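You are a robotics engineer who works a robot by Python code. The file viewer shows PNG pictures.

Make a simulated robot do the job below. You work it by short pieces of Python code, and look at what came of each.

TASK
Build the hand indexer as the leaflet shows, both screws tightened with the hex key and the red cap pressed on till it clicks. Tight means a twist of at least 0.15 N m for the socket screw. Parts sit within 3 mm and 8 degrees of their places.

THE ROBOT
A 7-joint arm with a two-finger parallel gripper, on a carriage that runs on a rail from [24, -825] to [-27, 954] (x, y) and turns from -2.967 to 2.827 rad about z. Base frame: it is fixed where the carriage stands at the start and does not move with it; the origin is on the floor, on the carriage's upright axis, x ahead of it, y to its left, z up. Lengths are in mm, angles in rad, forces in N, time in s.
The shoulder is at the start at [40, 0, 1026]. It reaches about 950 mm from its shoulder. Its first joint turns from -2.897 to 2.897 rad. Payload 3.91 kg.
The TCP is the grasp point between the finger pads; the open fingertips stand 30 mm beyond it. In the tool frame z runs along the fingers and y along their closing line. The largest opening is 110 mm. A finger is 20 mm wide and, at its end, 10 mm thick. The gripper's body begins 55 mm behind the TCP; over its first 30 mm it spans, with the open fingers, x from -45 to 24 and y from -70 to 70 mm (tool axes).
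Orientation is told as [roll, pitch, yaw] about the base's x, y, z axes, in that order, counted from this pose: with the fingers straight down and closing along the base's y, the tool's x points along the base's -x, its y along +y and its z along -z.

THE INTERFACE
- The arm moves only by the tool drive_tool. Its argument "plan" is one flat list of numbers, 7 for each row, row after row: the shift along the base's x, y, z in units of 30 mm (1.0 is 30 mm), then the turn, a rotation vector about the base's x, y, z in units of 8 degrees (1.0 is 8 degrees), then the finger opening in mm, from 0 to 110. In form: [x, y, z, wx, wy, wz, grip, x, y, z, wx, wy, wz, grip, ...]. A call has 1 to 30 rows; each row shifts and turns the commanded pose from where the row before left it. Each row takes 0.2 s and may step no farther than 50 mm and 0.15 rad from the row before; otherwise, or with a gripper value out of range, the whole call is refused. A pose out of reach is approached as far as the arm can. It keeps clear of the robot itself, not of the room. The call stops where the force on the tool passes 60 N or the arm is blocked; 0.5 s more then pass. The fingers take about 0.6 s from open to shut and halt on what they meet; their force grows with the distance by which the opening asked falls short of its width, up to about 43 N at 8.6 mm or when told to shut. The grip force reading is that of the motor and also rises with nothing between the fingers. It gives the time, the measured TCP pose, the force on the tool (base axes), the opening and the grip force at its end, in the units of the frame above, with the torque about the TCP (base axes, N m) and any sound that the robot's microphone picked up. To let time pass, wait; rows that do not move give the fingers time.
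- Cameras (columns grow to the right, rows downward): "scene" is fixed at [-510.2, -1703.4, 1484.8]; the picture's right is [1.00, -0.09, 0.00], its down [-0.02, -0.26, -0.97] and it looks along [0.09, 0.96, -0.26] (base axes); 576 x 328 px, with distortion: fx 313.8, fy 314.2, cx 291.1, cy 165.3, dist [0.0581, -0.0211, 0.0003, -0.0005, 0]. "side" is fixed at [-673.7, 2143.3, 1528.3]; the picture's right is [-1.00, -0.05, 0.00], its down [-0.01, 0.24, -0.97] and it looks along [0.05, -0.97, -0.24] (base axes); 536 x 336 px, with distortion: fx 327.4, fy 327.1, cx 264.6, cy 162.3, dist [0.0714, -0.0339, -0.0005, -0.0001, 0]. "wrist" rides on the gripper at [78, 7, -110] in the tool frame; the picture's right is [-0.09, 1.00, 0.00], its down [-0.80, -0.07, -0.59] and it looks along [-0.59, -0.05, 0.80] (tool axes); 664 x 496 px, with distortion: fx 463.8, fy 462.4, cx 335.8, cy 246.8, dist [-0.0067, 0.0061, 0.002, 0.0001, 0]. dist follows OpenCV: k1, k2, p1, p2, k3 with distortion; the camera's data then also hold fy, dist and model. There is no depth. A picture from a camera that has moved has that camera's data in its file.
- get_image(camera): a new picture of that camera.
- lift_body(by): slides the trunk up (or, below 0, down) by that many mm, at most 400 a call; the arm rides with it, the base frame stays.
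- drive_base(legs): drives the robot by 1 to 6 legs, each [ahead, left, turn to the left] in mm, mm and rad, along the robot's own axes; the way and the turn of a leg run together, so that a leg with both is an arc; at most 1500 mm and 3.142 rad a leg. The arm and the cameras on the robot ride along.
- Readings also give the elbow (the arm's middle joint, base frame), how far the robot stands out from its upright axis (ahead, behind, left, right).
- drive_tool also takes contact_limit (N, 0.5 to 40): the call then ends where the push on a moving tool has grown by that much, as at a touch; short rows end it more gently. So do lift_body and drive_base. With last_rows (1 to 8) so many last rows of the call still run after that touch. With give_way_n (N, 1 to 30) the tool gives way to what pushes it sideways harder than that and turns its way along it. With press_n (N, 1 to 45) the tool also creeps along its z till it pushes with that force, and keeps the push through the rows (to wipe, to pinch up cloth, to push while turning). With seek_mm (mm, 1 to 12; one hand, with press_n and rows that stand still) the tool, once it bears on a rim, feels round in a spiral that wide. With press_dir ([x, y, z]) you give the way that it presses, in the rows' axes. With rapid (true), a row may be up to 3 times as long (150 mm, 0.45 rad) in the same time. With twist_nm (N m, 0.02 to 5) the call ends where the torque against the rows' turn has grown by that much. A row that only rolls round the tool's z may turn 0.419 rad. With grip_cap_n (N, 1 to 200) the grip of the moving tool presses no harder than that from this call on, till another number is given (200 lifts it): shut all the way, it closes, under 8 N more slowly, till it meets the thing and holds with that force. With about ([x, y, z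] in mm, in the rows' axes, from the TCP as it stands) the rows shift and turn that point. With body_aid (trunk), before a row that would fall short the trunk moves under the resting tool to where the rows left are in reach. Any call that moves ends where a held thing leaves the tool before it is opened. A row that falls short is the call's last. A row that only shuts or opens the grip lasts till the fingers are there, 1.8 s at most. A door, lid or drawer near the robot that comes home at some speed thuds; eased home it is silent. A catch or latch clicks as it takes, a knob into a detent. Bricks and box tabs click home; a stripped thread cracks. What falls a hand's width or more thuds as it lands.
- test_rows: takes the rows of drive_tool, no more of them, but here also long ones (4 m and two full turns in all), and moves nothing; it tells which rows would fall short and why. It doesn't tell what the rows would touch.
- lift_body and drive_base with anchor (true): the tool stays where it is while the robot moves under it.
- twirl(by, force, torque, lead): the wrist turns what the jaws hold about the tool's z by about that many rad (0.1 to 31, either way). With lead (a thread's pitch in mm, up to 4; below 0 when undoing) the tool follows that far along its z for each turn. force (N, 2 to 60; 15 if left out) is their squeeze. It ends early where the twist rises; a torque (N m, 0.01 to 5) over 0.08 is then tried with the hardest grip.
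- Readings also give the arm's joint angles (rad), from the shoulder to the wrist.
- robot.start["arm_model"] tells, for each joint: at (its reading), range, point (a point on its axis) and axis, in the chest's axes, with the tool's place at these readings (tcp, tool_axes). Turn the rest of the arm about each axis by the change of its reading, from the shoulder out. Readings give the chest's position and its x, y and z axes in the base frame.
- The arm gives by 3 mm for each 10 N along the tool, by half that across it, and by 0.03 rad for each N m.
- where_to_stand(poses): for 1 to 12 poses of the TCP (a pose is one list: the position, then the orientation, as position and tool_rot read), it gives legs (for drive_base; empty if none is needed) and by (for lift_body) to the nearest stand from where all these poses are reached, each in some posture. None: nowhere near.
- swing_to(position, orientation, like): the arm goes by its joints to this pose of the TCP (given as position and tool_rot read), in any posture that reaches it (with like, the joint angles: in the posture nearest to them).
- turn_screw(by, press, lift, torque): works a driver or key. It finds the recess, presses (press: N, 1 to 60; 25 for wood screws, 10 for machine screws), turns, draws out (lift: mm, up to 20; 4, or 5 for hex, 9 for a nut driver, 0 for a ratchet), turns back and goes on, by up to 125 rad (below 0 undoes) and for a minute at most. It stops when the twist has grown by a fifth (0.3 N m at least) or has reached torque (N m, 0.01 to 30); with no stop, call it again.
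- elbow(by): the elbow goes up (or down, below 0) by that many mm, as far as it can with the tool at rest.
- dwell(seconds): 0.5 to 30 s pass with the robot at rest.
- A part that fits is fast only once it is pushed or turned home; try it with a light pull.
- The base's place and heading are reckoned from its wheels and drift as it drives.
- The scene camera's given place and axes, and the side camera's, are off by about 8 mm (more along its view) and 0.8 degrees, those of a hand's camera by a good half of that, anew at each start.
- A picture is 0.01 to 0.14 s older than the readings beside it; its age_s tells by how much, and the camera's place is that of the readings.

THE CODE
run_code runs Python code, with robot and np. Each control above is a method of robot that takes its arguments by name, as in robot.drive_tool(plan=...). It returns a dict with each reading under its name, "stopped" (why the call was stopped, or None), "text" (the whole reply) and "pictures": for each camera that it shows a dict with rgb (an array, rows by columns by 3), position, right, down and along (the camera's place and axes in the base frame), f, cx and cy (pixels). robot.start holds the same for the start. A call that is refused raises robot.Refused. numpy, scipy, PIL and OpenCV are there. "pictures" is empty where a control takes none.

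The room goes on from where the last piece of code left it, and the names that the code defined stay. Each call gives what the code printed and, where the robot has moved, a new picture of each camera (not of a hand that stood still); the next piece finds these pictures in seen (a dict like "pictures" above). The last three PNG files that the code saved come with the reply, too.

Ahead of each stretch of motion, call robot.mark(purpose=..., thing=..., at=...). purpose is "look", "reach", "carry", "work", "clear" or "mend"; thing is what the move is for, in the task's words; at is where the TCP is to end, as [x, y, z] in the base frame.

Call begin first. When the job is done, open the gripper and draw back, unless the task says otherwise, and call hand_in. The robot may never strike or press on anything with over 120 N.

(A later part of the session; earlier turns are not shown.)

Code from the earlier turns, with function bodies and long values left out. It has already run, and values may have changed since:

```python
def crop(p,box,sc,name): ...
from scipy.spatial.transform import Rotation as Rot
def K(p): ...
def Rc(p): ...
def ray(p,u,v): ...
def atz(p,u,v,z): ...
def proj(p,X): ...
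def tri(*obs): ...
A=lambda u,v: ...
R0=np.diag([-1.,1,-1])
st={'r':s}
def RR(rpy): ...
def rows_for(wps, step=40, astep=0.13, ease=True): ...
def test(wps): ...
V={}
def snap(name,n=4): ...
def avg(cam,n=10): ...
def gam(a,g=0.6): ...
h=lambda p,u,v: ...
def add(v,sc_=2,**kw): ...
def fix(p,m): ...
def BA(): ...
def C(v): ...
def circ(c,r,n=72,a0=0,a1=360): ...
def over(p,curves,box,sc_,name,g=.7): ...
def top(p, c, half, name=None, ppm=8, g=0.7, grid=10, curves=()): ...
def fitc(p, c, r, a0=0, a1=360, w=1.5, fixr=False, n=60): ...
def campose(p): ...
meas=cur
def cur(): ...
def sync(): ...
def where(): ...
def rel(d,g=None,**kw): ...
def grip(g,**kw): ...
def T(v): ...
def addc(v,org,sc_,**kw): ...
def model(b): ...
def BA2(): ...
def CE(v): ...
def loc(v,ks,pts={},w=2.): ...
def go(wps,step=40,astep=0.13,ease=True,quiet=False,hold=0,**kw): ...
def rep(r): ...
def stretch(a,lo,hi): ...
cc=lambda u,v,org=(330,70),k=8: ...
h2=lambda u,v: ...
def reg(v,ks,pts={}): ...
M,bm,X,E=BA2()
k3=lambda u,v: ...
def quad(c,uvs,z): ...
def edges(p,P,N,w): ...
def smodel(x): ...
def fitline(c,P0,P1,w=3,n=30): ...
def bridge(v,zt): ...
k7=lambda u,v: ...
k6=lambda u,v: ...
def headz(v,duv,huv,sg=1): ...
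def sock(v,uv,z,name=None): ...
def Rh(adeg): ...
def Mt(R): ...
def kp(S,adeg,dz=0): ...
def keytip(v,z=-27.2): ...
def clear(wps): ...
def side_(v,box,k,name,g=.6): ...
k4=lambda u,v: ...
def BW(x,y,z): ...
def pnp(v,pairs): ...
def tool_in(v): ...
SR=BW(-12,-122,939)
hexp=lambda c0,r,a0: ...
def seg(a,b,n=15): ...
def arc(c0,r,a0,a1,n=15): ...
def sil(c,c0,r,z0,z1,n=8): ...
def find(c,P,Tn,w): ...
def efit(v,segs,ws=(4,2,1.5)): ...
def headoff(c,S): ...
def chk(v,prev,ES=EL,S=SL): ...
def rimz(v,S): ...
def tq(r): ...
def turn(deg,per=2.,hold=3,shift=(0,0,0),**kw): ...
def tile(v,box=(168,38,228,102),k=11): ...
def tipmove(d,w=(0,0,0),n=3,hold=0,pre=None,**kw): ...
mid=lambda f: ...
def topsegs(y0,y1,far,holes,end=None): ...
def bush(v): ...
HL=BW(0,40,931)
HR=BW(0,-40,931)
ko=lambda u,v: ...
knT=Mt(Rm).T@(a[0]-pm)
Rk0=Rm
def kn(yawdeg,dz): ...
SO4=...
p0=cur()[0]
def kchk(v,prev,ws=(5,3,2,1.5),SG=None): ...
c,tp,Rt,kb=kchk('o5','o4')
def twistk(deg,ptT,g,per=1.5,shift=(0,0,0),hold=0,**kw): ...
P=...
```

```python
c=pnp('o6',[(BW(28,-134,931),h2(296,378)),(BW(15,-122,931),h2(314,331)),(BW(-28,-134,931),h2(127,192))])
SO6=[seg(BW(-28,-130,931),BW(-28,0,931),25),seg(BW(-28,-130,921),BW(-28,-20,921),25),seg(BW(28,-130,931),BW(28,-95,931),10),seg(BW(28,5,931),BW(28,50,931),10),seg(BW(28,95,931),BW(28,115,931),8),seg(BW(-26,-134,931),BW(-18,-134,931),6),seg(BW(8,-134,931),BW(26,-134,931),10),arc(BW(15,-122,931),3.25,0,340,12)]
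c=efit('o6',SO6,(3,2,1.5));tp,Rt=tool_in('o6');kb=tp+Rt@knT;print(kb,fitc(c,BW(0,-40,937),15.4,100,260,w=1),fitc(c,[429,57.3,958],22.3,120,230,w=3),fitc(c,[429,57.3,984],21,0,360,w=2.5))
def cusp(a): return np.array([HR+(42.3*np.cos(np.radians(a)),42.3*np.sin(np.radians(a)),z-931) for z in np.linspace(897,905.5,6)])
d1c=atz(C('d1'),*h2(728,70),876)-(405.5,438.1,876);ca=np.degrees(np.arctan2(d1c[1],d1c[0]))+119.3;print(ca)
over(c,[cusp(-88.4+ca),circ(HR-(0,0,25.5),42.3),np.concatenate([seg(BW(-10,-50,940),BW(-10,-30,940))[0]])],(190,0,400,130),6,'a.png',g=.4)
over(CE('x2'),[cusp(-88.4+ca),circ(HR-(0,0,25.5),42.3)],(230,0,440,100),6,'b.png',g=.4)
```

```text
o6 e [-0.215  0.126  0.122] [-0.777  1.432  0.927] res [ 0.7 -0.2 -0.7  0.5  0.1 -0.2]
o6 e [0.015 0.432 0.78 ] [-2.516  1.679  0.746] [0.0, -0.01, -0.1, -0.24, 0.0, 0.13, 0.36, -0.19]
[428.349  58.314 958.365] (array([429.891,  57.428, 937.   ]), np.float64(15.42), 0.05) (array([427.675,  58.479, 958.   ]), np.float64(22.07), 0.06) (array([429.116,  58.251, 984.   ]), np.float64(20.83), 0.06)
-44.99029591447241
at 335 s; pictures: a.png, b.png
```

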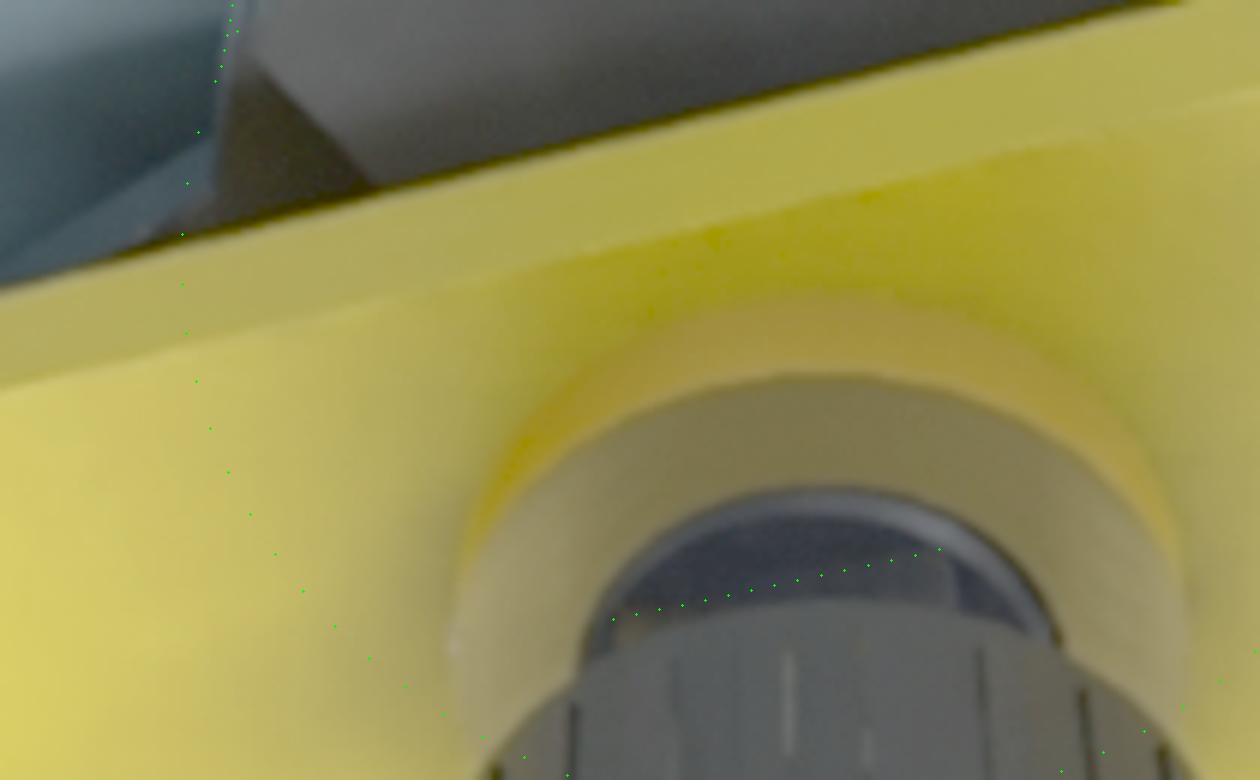

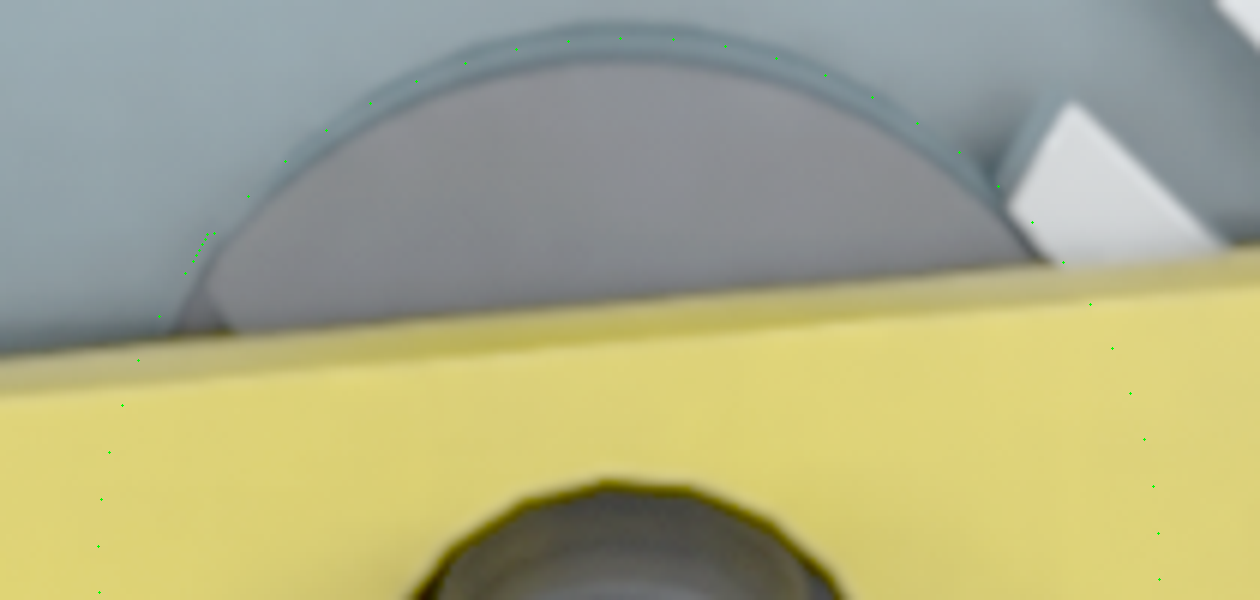

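```python
def kcen(v):
    c=C(v);tp,R=campose(V[v]);kb=tp+Mt(R)@knT;a=np.degrees(R.as_euler('xyz')[2])+180
    b=fitc(c,kb-(0,0,21.3),23,a-75,a+75,w=2.5,fixr=True);b2=fitc(c,b[0],15.4,a-60,a+60,w=1,fixr=True);print(v,b[0]-kb,b[2],b2[0]-kb,b2[2]);return (b2[0]-kb)*(1,1,0)
kcen('o5');d=kcen('o6')
for i in range(3):
    P=twistk(-15,knT,38,shift=np.clip(d*.85,-1.5,1.5),press_n=4,press_dir=[0,0,-1])
    snap('o7',4)
    if P[2]<957.3: break
    d=kcen('o7')
crop(gam(V['o7']['rgb'],.6),(0,0,664,330),2,'a.png')
```

```text
o5 [  0.743   0.91  -21.3  ] 0.05 [  0.703   0.825 -21.3  ] 0.04
o6 [  1.598  -0.907 -21.3  ] 0.05 [  1.44   -0.847 -21.3  ] 0.04
t 337.5 pos [420.7, 60.3, 992.8] [-0.002, -0.363, -0.39] F [-0.7, 0.4, 3.0] T [0.06, 0.07, 0.03] gap 46.4 35.1 J [-0.225, 0.023, 0.124, 2.306, -0.456, 0.592, 1.101]
   point [428.598  57.168 956.306] yaw -22.4
at 338 s; pictures: scene, wrist, side, a.png
```

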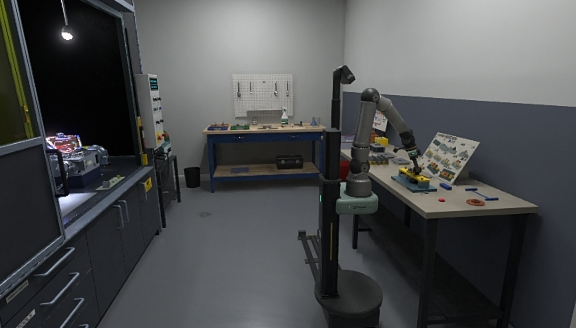

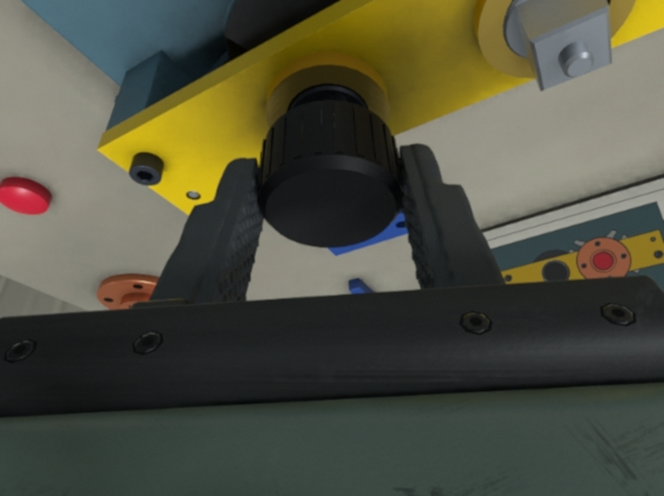

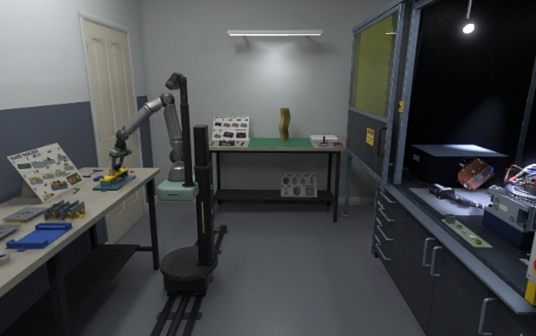

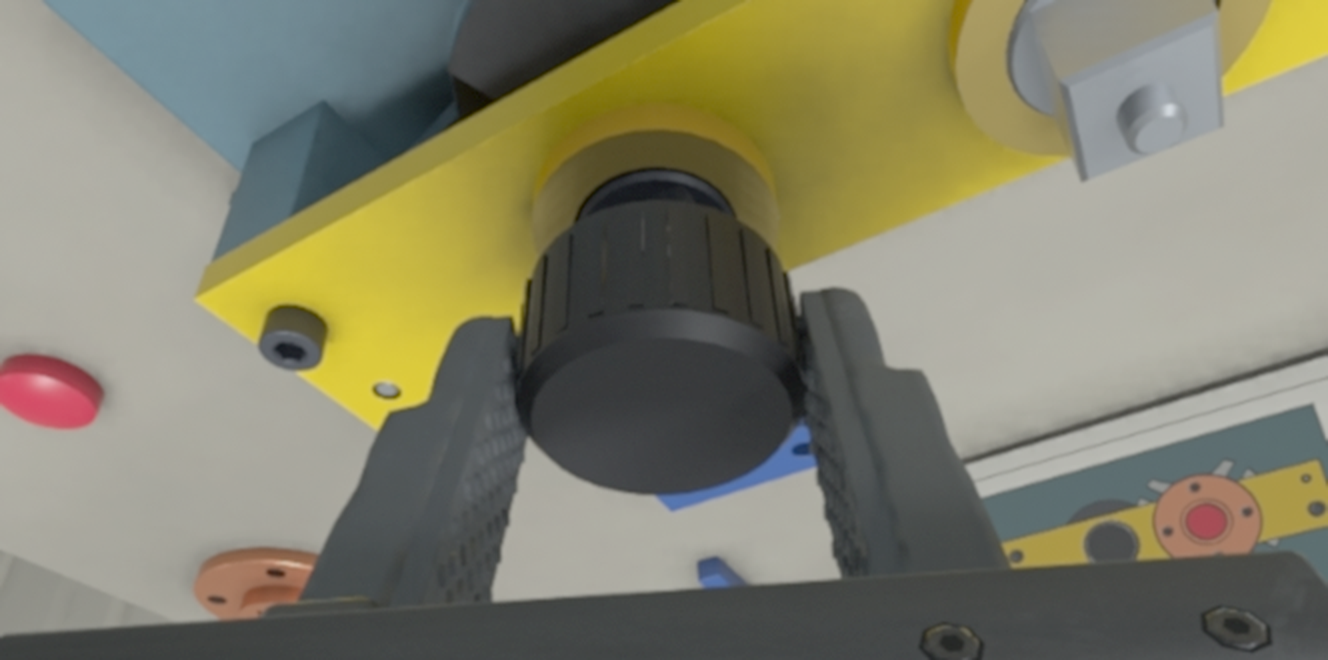

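```python
P=twistk(2,knT,38,per=.7,hold=12,press_n=8,press_dir=[0,0,-1])
snap('o8',6);crop(gam(V['o8']['rgb'],.6),(0,0,664,330),2,'a.png')
```

```text
t 340.7 pos [420.7, 59.3, 977.9] [-0.006, -0.36, -0.355] F [-3.7, -0.9, 8.2] T [-0.05, 0.12, -0.03] gap 46.4 34.8 J [-0.223, 0.054, 0.12, 2.327, -0.483, 0.539, 1.098]
    ['mean force: [-3.1, -0.14, 5.09]']
   point [428.605  56.946 941.441] yaw -20.3
at 341 s; pictures: scene, wrist, side, a.png
```

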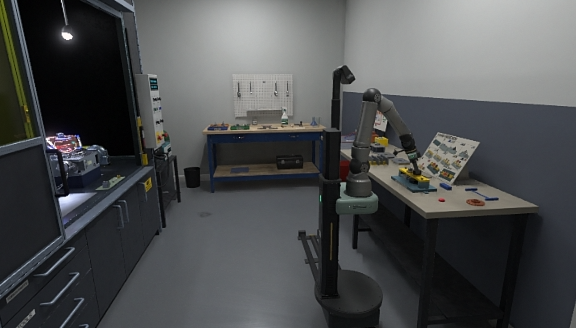

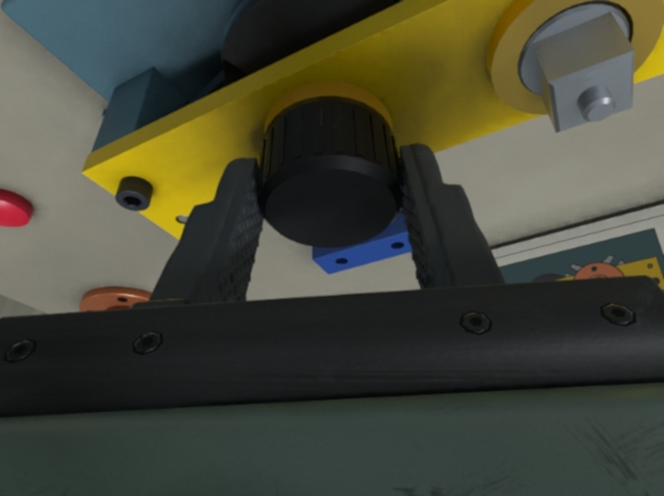

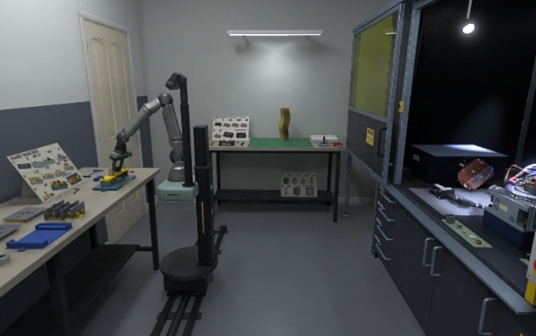

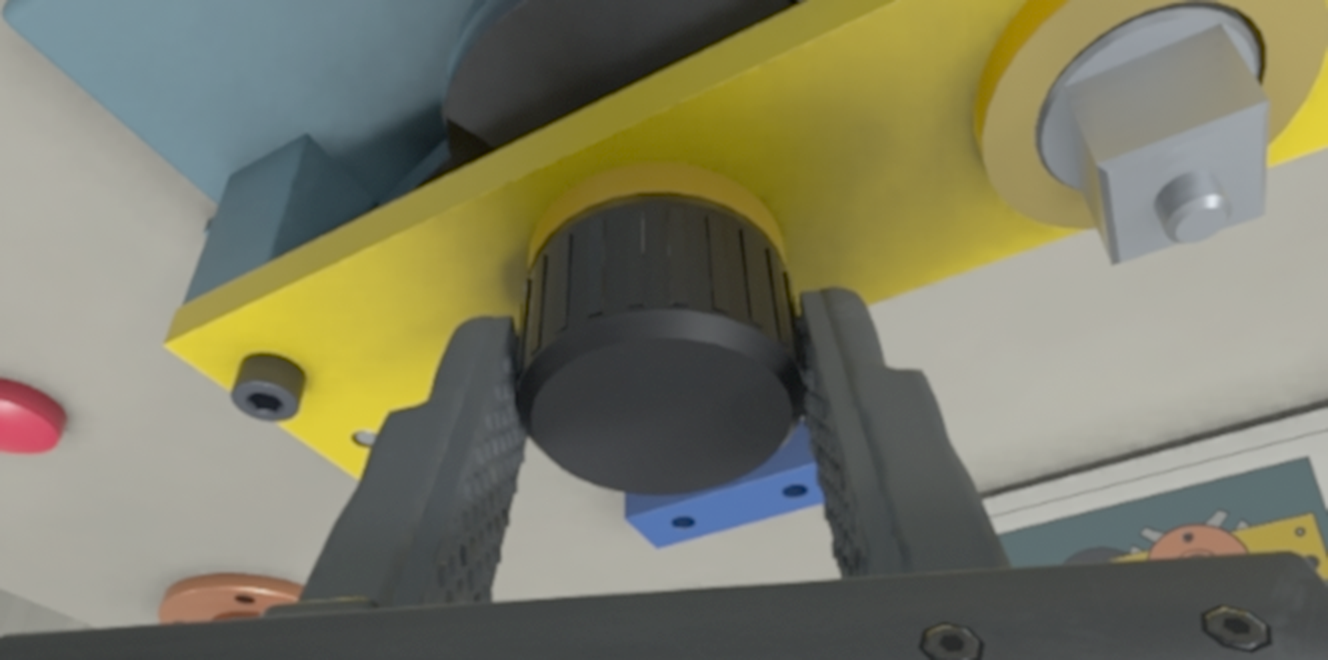

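```python
c=pnp('o8',[(BW(15,-122,931),h2(366,438)),(BW(-28,-134,931),h2(164,345)),(BW(-28,-134,921),h2(176,311)),(SR,h2(263,401))])
SO8=[seg(BW(-28,-130,931),BW(-28,0,931),25),seg(BW(-28,-130,921),BW(-28,-10,921),25),seg(BW(28,10,931),BW(28,50,931),10),seg(BW(28,105,931),BW(28,120,931),8),seg(BW(-26,-134,931),BW(-18,-134,931),6),seg(BW(0,-134,931),BW(14,-134,931),10)]
c=efit('o8',SO8,(4,2,1.5));tp,Rt=tool_in('o8');print('knob bottom',tp+Rt@knT)
for v,uv_ in[('o6',cc(248,55,(190,0),6)),('o8',h2(446,118)),('x2',cc(208,283,(230,0),6))]:
    q_=atz(CE(v),*uv_,906)-HR-(.5,0,0);print(v,np.linalg.norm(q_[:2]),np.degrees(np.arctan2(q_[1],q_[0])))
c=C('u1')
for z in(866,868,870): print([fitc(c,atz(c,*q,z),4,w=1.2) for q in[(51,200),(103,281.5)]])
```

```text
o8 e [ 1.262  1.292 -0.409] [-2.212 -2.752  9.447] res [-0.8  0.5 -0.   0.2  0.6 -1.2  0.2  0.6]
o8 e [1.507 0.833 0.365] [-0.639  1.479  0.591] [-0.01, -0.08, 0.25, 0.0, -0.01, -0.0]
knob bottom [428.498  58.854 941.336]
o6 41.589218195540354 -136.35650858912697
o8 39.9642030710362 -137.10273783490953
x2 40.92545451575285 -133.2684102324495
[(array([ 579.599, -219.693,  866.   ]), np.float64(4.4), 0.03), (array([ 625.12 , -213.978,  866.   ]), np.float64(4.37), 0.04)]
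[(array([ 578.497, -218.192,  868.   ]), np.float64(4.35), 0.04), (array([ 623.477, -212.551,  868.   ]), np.float64(4.32), 0.04)]
[(array([ 577.392, -216.698,  870.   ]), np.float64(4.3), 0.04), (array([ 621.829, -211.122,  870.   ]), np.float64(4.27), 0.04)]
at 341 s; pictures: none, as the robot has not moved
```

```python
robot.mark(purpose='clear',thing='black knob',at=list(cur()[0]+(-5,2,40)))
rel((-.3,0,1),64)
robot.mark(purpose='reach',thing='orange dial',at=[603,-238,900])
p0=cur()[0]; YD=np.radians(7.3)
go([(p0+(-4,1,38),None,None),((460,0,1025),(0,-.25,-.2),60),((585,-210,975),(0,0,YD),None),((602,-237,922),None,None)],step=35)
p=snap('q1',8); crop(gam(p['rgb'],.7),(130,0,530,310),3,'a.png'); c=C('q1')
```

```text
t 341.5 pos [422.9, 58.1, 976.0] [-0.006, -0.36, -0.355] F [0.5, 1.1, 0.8] T [0.02, -0.03, 0.0] gap 64.5 0.1 J [-0.223, 0.054, 0.119, 2.33, -0.487, 0.534, 1.1]
   meas [423.1  59.5 976.8] [-0.007 -0.359 -0.355] cmd [421.1  59.8 979.6] [-0.006 -0.359 -0.355]
t 345.4 pos [601.3, -239.3, 916.4] [0.004, 0.0, 0.125] F [-0.3, -0.2, -0.7] T [0.0, -0.02, -0.03] gap 60.7 0.0 J [0.335, 0.714, -0.052, 1.442, 0.044, 0.99, -0.513]
   meas [ 600.6 -237.9  916.6] [0.004 0.002 0.125] cmd [ 602. -237.  922.] [-0.     0.     0.127]
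at 345 s; pictures: scene, wrist, side, a.png
```

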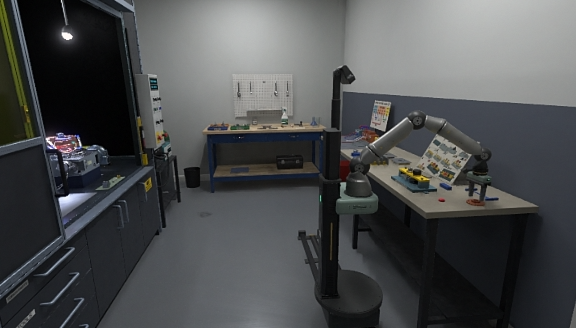

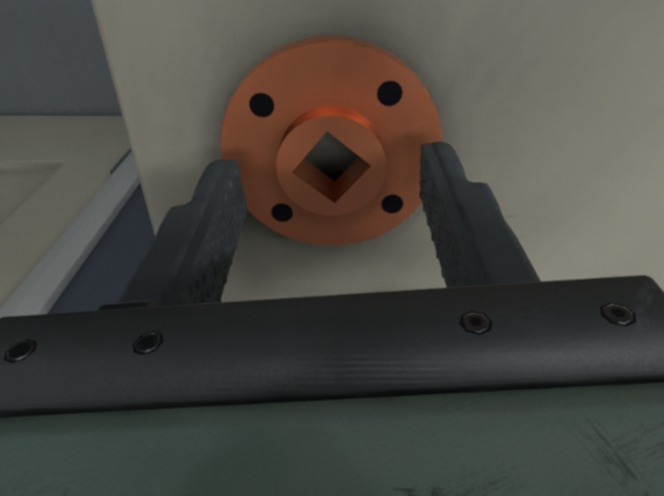

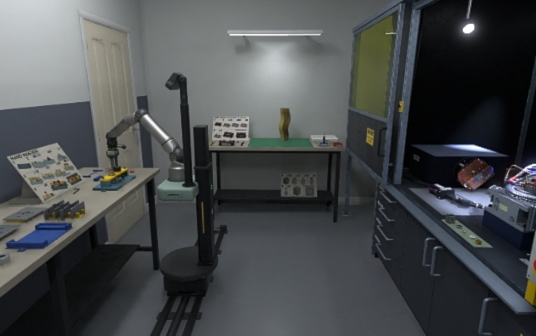

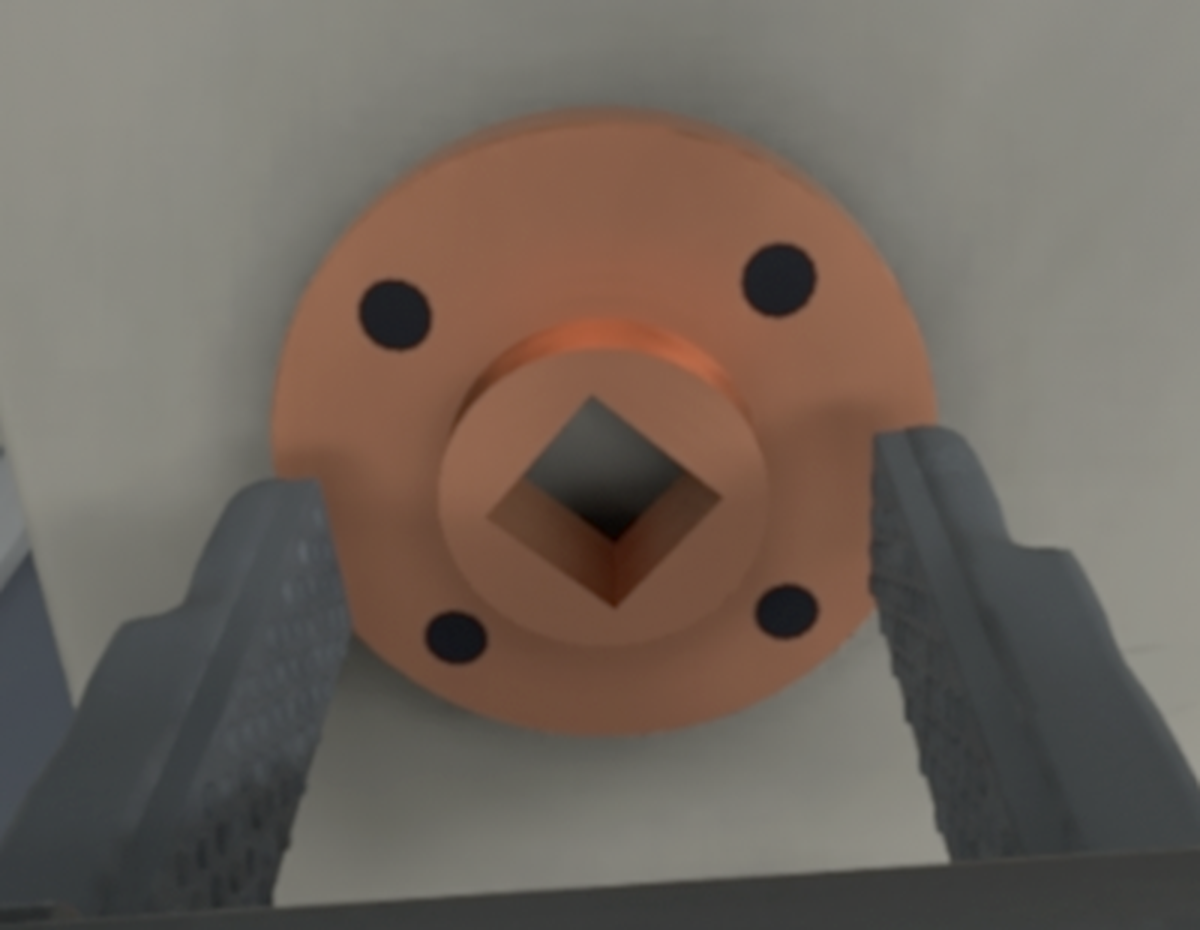

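```python
def dots(c,guess,z):
    Q=np.array([fitc(c,np.r_[g_[:2],z],4.35,w=1.5)[0] for g_ in guess]);m=Q.mean(0);a=np.arctan2(*(Q-m)[:,1::-1].T);ang=np.degrees(np.angle(np.exp(4j*a).mean())/4)
    return m,np.linalg.norm(Q-m,axis=1).mean(),ang,Q
for z in(866,868,870):
    m,rr,ang,Q=dots(c,[atz(c,*k3(*q),z) for q in[(395,314),(779,280),(787,611),(456,637)]],z);print(m,rr,ang,fitc(c,m,20,130,230,w=2))
for z in(876,878,880): quad(c,[k3(*q) for q in[(592,394),(724,497),(614,609),(486,517)]],z)
for z in(858,860): print(atz(c,*k3(616,543),z),atz(c,*k3(614,609),z+18))
m,rr,ang,Q=dots(c,[atz(c,*k3(*q),868) for q in[(395,314),(779,280),(787,611),(456,637)]],868)
```

```text
[ 602.972 -237.436  866.   ] 32.204220213245215 -37.80459282283762 (array([ 602.508, -237.436,  866.   ]), np.float64(19.8), 0.04)
[ 602.02 -237.45  868.  ] 31.809307162908194 -37.802611621136535 (array([ 601.537, -237.448,  868.   ]), np.float64(19.54), 0.04)
[ 601.069 -237.466  870.   ] 31.41528257089562 -37.804839559000854 (array([ 600.582, -237.46 ,  870.   ]), np.float64(19.28), 0.04)
876 [ 602.646 -237.364  876.   ] [20.577 20.6   20.69  20.409] [142.3, 52.3, -38.2, -128.0]
878 [ 601.638 -237.379  878.   ] [20.308 20.332 20.42  20.142] [142.3, 52.3, -38.2, -128.0]
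880 [ 600.629 -237.394  880.   ] [20.04  20.063 20.15  19.876] [142.3, 52.3, -38.2, -128.0]
[ 617.199 -235.409  858.   ] [ 617.069 -235.671  876.   ]
[ 616.126 -235.445  860.   ] [ 615.872 -235.708  878.   ]
at 345 s; pictures: none, as the robot has not moved
```

```python
quad(CE('x2'),[h2(*q) for q in[(1037,225),(1136,217),(1120,307),(1023,313)]],958)
sync()
rel((2,0.5,-18.4),50,step=8,contact_limit=5); grip(33)
p=snap('q2',6); c=C('q2'); pm,Rm=campose(V['q2'])
m,rr,ang,Q=dots(c,Q,867);print(m,rr,ang,Q,pm)
dT=Mt(Rm).T@(m-(0,0,8)-pm); QT=(Q-pm)@Mt(Rm); print(dT)
robot.mark(purpose='carry',thing='orange dial',at=[426.7,137.3,979])
p0=cur()[0]; Rd=Rot.from_euler('z',39.4,degrees=True)*cur()[1]; Rmid=Rot.from_euler('z',15,degrees=True)*cur()[1]
go([(p0+(0,0,45),None,None),((555,-110,1040),Rmid,None),((445,122,1040),Rd,None),((426.2,137.3,1010),None,None)],step=35)
p=snap('q3',6); crop(gam(p['rgb'],.7),(0,0,664,330),2,'a.png')
```

```text
958 [426.296 135.885 958.   ] [17.952 17.98  18.268 18.792] [-178.6, 91.8, 3.9, -89.1]
t 346.8 pos [603.9, -235.9, 900.9] [0.004, 0.0, 0.125] F [0.0, -0.4, 0.3] T [-0.01, -0.02, 0.02] gap 50.5 0.0 J [0.332, 0.74, -0.051, 1.442, 0.044, 0.963, -0.508]
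   meas [ 602.8 -236.1  900.8] [0.003 0.002 0.125] cmd [ 603.  -238.1  898.1] [0.004 0.001 0.125]
t 347.5 pos [603.8, -236.1, 900.8] [0.004, 0.0, 0.125] F [-1.9, -0.2, 0.8] T [-0.13, -0.01, -0.01] gap 39.7 30.7 J [0.333, 0.74, -0.051, 1.442, 0.044, 0.963, -0.51]
    ['mean force: [-0.11, 0.02, 0.35]']
   meas [ 602.8 -236.3  900.7] [0.003 0.002 0.125] cmd [ 603.  -238.1  898.1] [0.004 0.001 0.125]
[ 601.564 -236.581  867.   ] 31.895180205889485 -38.122961373510435 [[ 581.88  -261.672  867.   ]
 [ 576.207 -216.806  867.   ]
 [ 621.434 -211.836  867.   ]
 [ 626.736 -256.011  867.   ]] [ 602.762 -236.31   900.696]
[ 1.142 -0.245 41.698]
t 351.8 pos [427.3, 139.3, 1011.9] [0.003, 0.002, 0.818] F [-0.3, -0.9, -3.7] T [0.03, -0.03, 0.01] gap 39.7 30.4 J [-0.154, 0.185, 0.272, 2.005, -0.058, 0.96, -0.353]
   meas [ 427.5  139.8 1012.7] [ 0.004 -0.001  0.817] cmd [ 426.2  137.3 1010. ] [0.004 0.001 0.813]
at 352 s; pictures: scene, wrist, side, a.png
```

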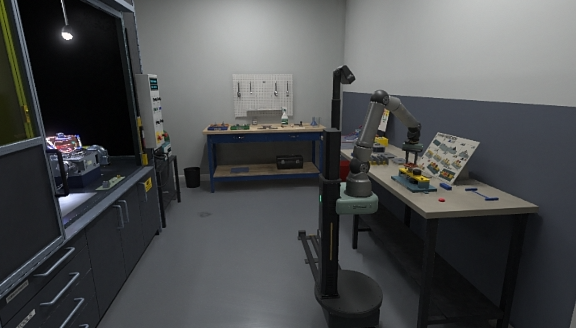

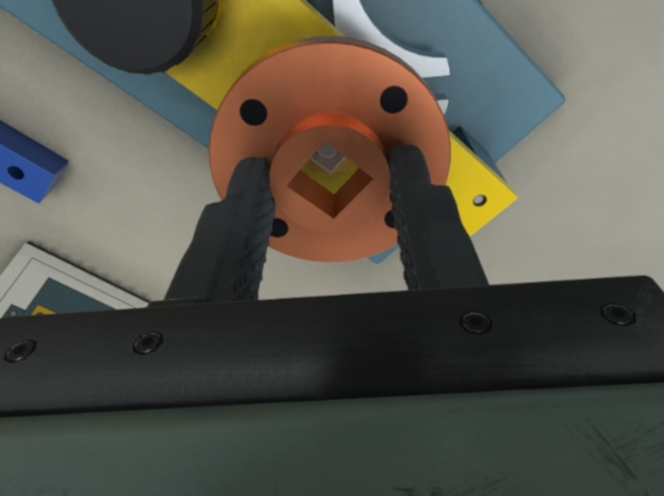

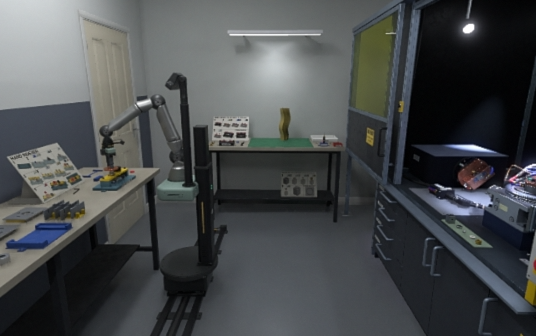

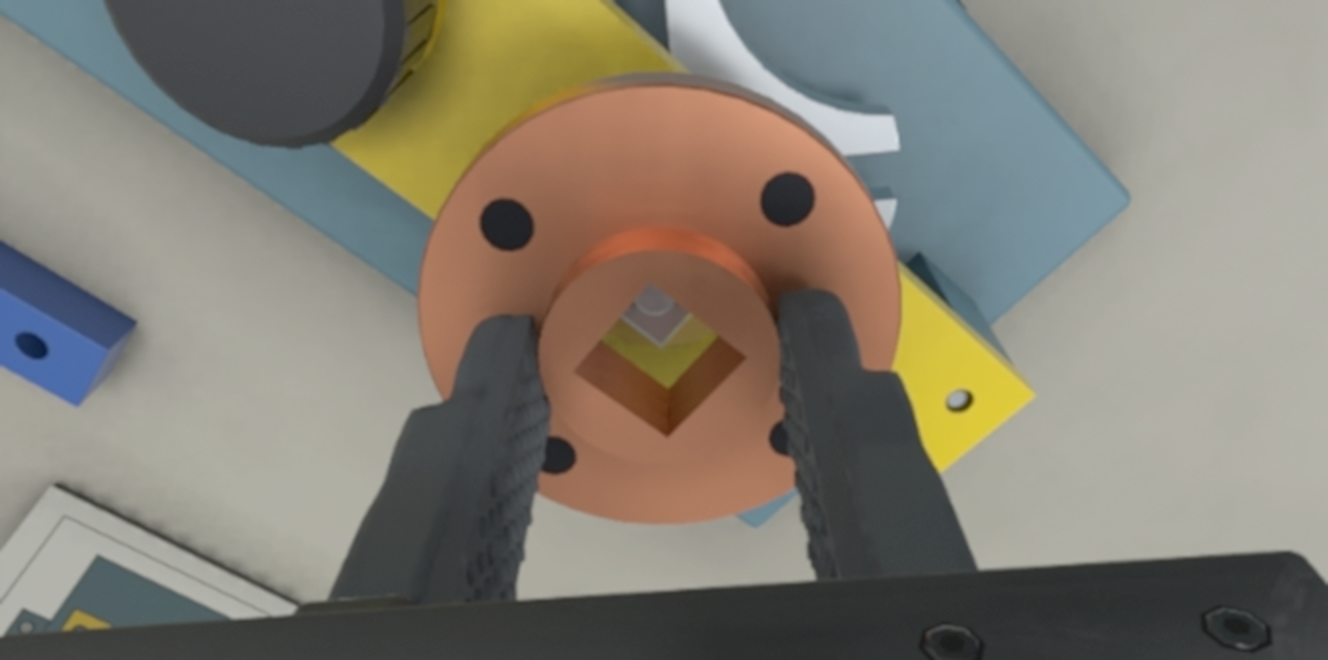

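```python
c=pnp('q3',[(BW(-28,134,931),h2(1036,395)),(BW(-15,122,931),h2(959,400)),(BW(9.4,49.4,958),h2(661,347))])
SQ=[seg(BW(-28,90,931),BW(-28,132,931),20),seg(BW(-26,134,931),BW(0,134,931),15),seg(BW(28,-4,931),BW(28,22,931),15),seg(BW(-28,12,931),BW(-28,24,931),8),arc(BW(-15,122,931),3.25,0,340,12)]
c=efit('q3',SQ,(3,2,1.5))
def dial(v):
    c=CE(v);tp,Rt=tool_in(v);G=tp+QT@Rt.T;Q=np.array([fitc(c,g_,4.35,w=1.5)[0] for g_ in G[:2]]);dd=Q[1]-Q[0]
    D=tp+Rt@dT+(Q-G[:2]).mean(0);print('dial bottom',D,'heading',np.degrees(np.arctan2(dd[1],dd[0]))-135,'slip',(Q-G[:2]).mean(0),np.linalg.norm(dd));return D
D=dial('q3');print(HL+(.3,.2,0)-D)
quad(c,[h2(*q) for q in[(652,282),(746,357),(668,437),(575,371)]],D[2]+18);print(atz(c,*h2(668,388),D[2]),atz(c,*h2(661,347),958),BW(9.2,49.2,958))
over(c,[s_[0] for s_ in SQ]+[seg(BW(9.2,30.8,958),BW(9.2,49.2,958))[0],seg(BW(-9.2,49.2,958),BW(9.2,49.2,958))[0]],(150,0,530,260),3.5,'a.png')
```

```text
q3 e [-0.896 -0.227  2.195] [ 1.25   0.676 -5.694] res [-0.4 -0.7  0.5  0.6 -0.1  0.1]
q3 e [-3.104  0.73   5.631] [  0.622   2.52  -14.391] [0.32, -0.25, 0.13, -0.41, -0.3]
dial bottom [428.36  141.693 965.339] heading 2.625068860023134 slip [0.012 0.011 0.   ] 45.22326077846155
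[ -1.389  -4.195 -34.339]
983.3385097800405 [427.632 141.679 983.339] [20.506 20.182 20.352 20.232] [-177.0, 91.7, 3.1, -87.9]
[437.936 152.566 965.339] [435.243 148.212 958.   ] [435.608 146.754 958.   ]
at 352 s; pictures: a.png
```

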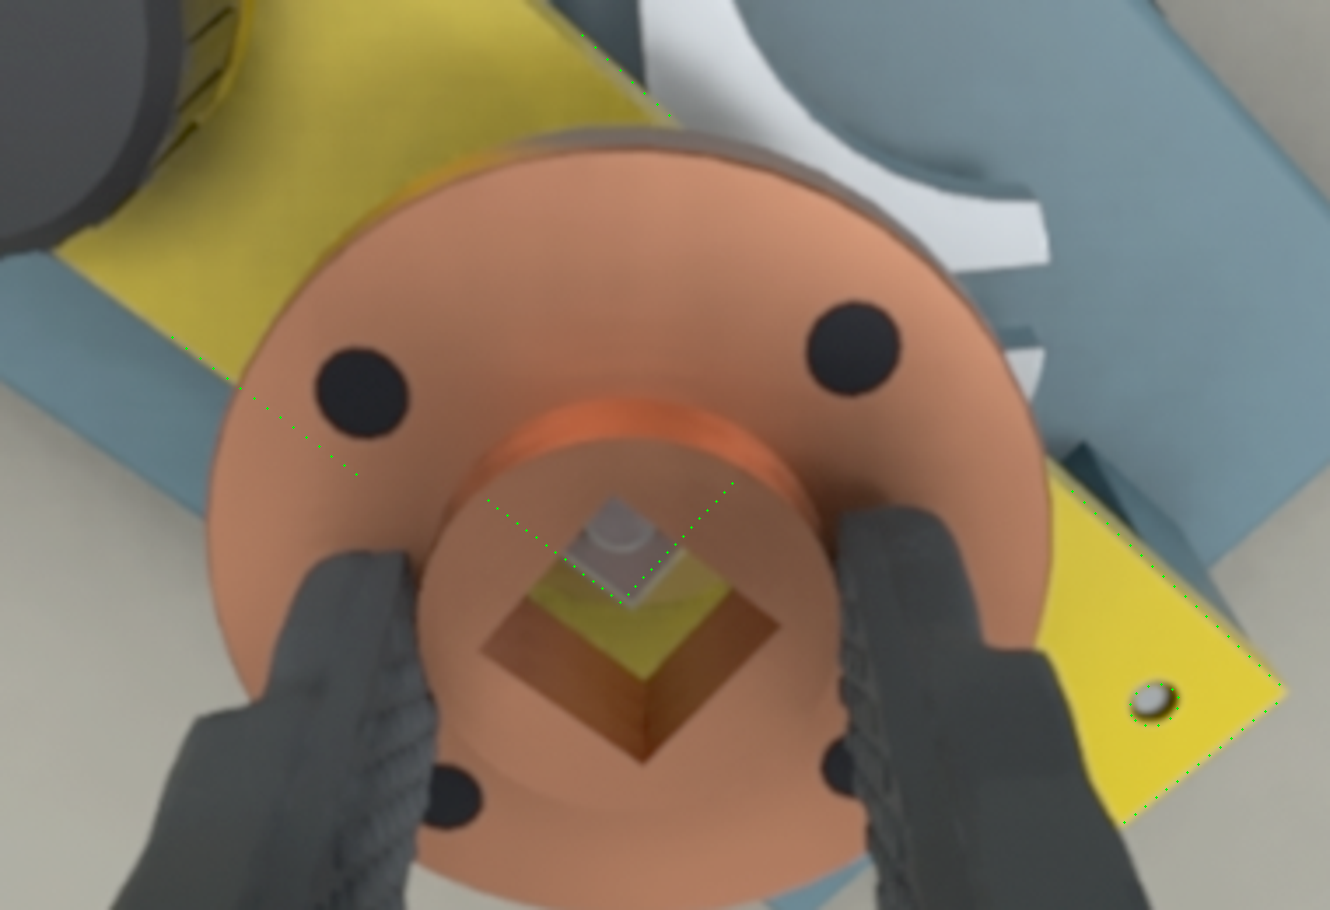

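```python
print(cur(), meas())
```

```text
(array([ 426.2,  137.3, 1010. ]), Rotation.from_matrix(array([[ 0.687, -0.726,  0.004],
                            [ 0.726,  0.687, -0.002],
                            [-0.001,  0.004,  1.   ]]))) (array([ 427.506,  139.827, 1012.696]), Rotation.from_matrix(array([[ 0.685, -0.729,  0.003],
                            [ 0.729,  0.685, -0.003],
                            [ 0.001,  0.004,  1.   ]])))
at 352 s; pictures: none, as the robot has not moved
```

```python
p=snap('q4',6)
crop(p,(0,0,664,496),2,'a.png')
crop(gam(p['rgb']) if False else p,(260,110,410,250),7,'b.png')
c=C('q4')
for nm,uv,z in [('sq far top',(661,347),958),('hole far bottom',(668,388),970.5),('t1',(652,282),988.5),('t2',(746,357),988.5),('t3',(668,437),988.5),('t4',(575,371),988.5),('bridge corner',(1036,395),931),('dowel',(959,400),931)]:
    print(nm,atz(c,*h2(*uv),z))
print(BW(10,50,958),BW(-28,134,931),BW(-15,122,931),HL,HR)
print(c['position'])
```

```text
sq far top [435.988 147.353 958.   ]
hole far bottom [436.745 149.921 970.5  ]
t1 [416.266 128.513 988.5  ]
t2 [415.977 148.809 988.5  ]
t3 [436.362 149.618 988.5  ]
t4 [436.792 129.286 988.5  ]
bridge corner [396.238 232.75  931.   ]
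dowel [409.506 219.95  931.   ]
[436.385 147.577 958.   ] [396.031 230.471 931.   ] [409.364 218.843 931.   ] [426.671 137.299 931.   ] [428.927  57.33  931.   ]
[ 369.788   91.062 1125.134]
at 352 s; pictures: a.png, b.png
```

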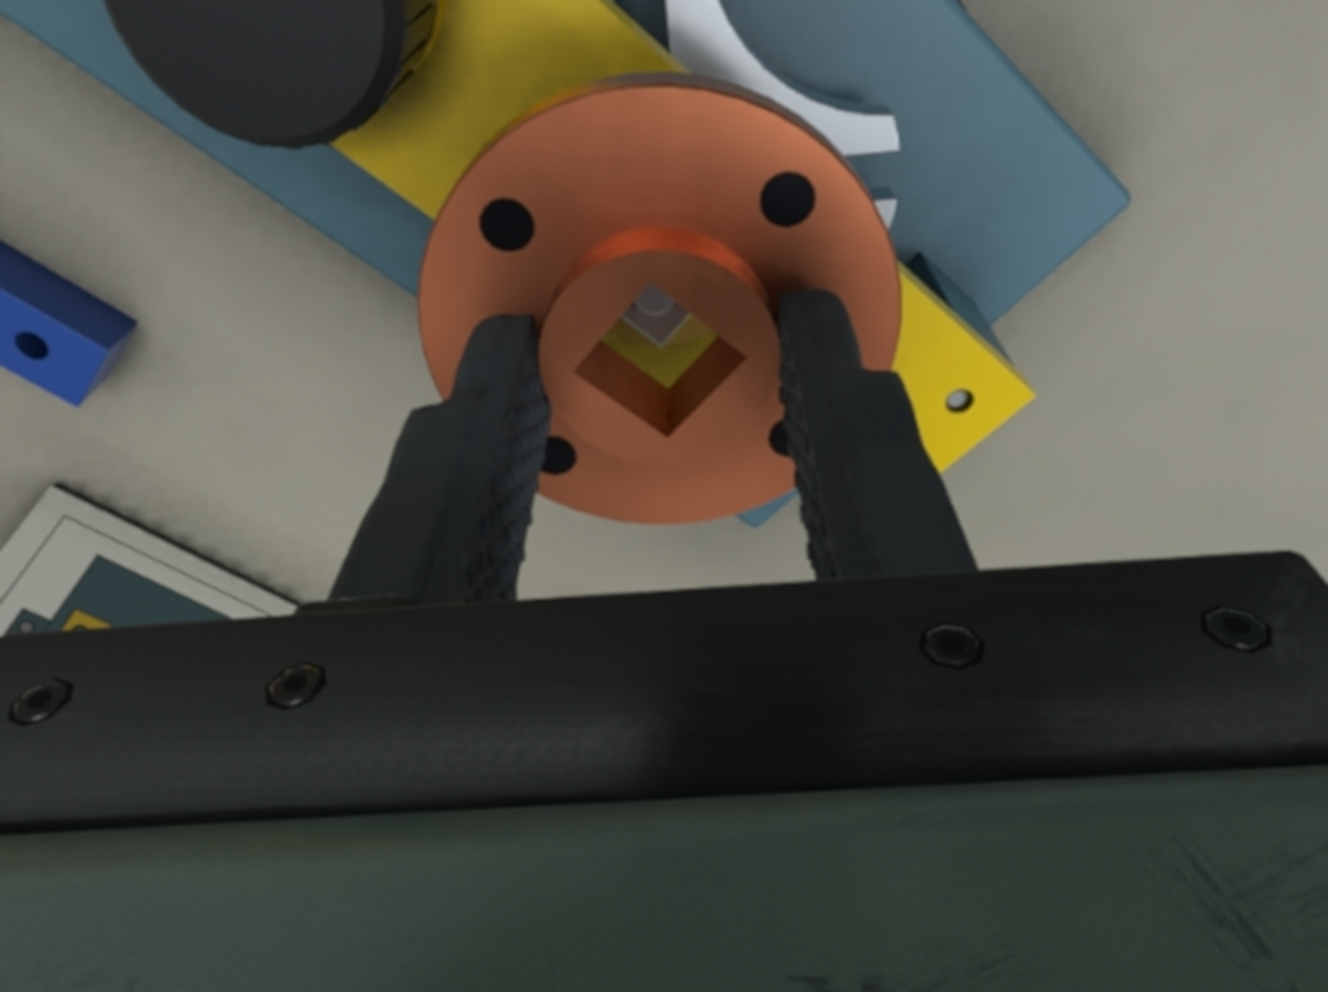

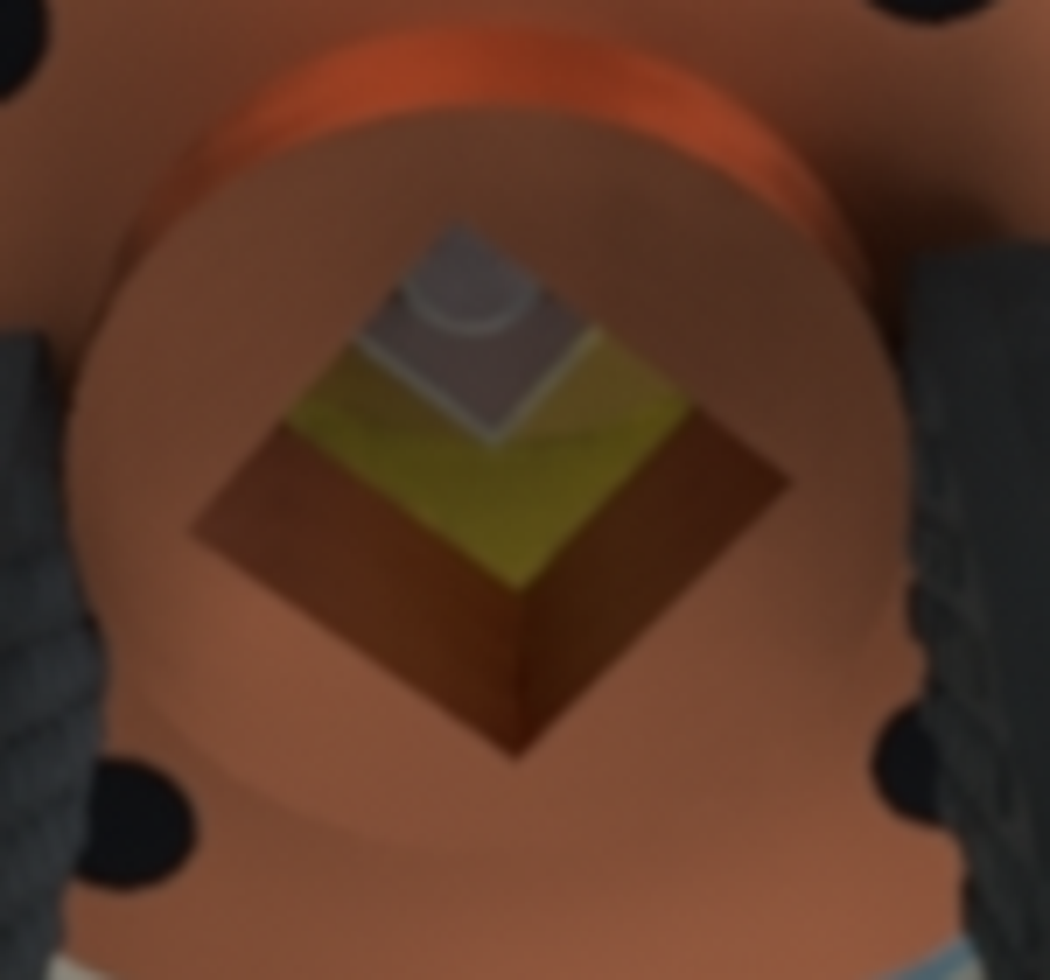

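```python
robot.mark(purpose='carry',thing='orange dial',at=[426.5,137,982])
r=rel((0,-1.8,-9.5),contact_limit=4,step=5)
p=snap('q5',6)
crop(p,(0,0,664,496),2,'a.png')
crop(p,(260,110,410,250),7,'b.png')
```

```text
t 352.9 pos [427.0, 135.7, 1003.4] [0.001, 0.002, 0.818] F [-0.5, -0.2, -4.3] T [-0.01, 0.01, -0.03] gap 39.7 30.4 J [-0.152, 0.195, 0.269, 2.019, -0.061, 0.934, -0.354]
   meas [ 426.6  138.  1003.3] [ 0.004 -0.     0.818] cmd [ 426.2  135.5 1000.5] [0.004 0.001 0.813]
at 353 s; pictures: scene, wrist, side, a.png, b.png
```

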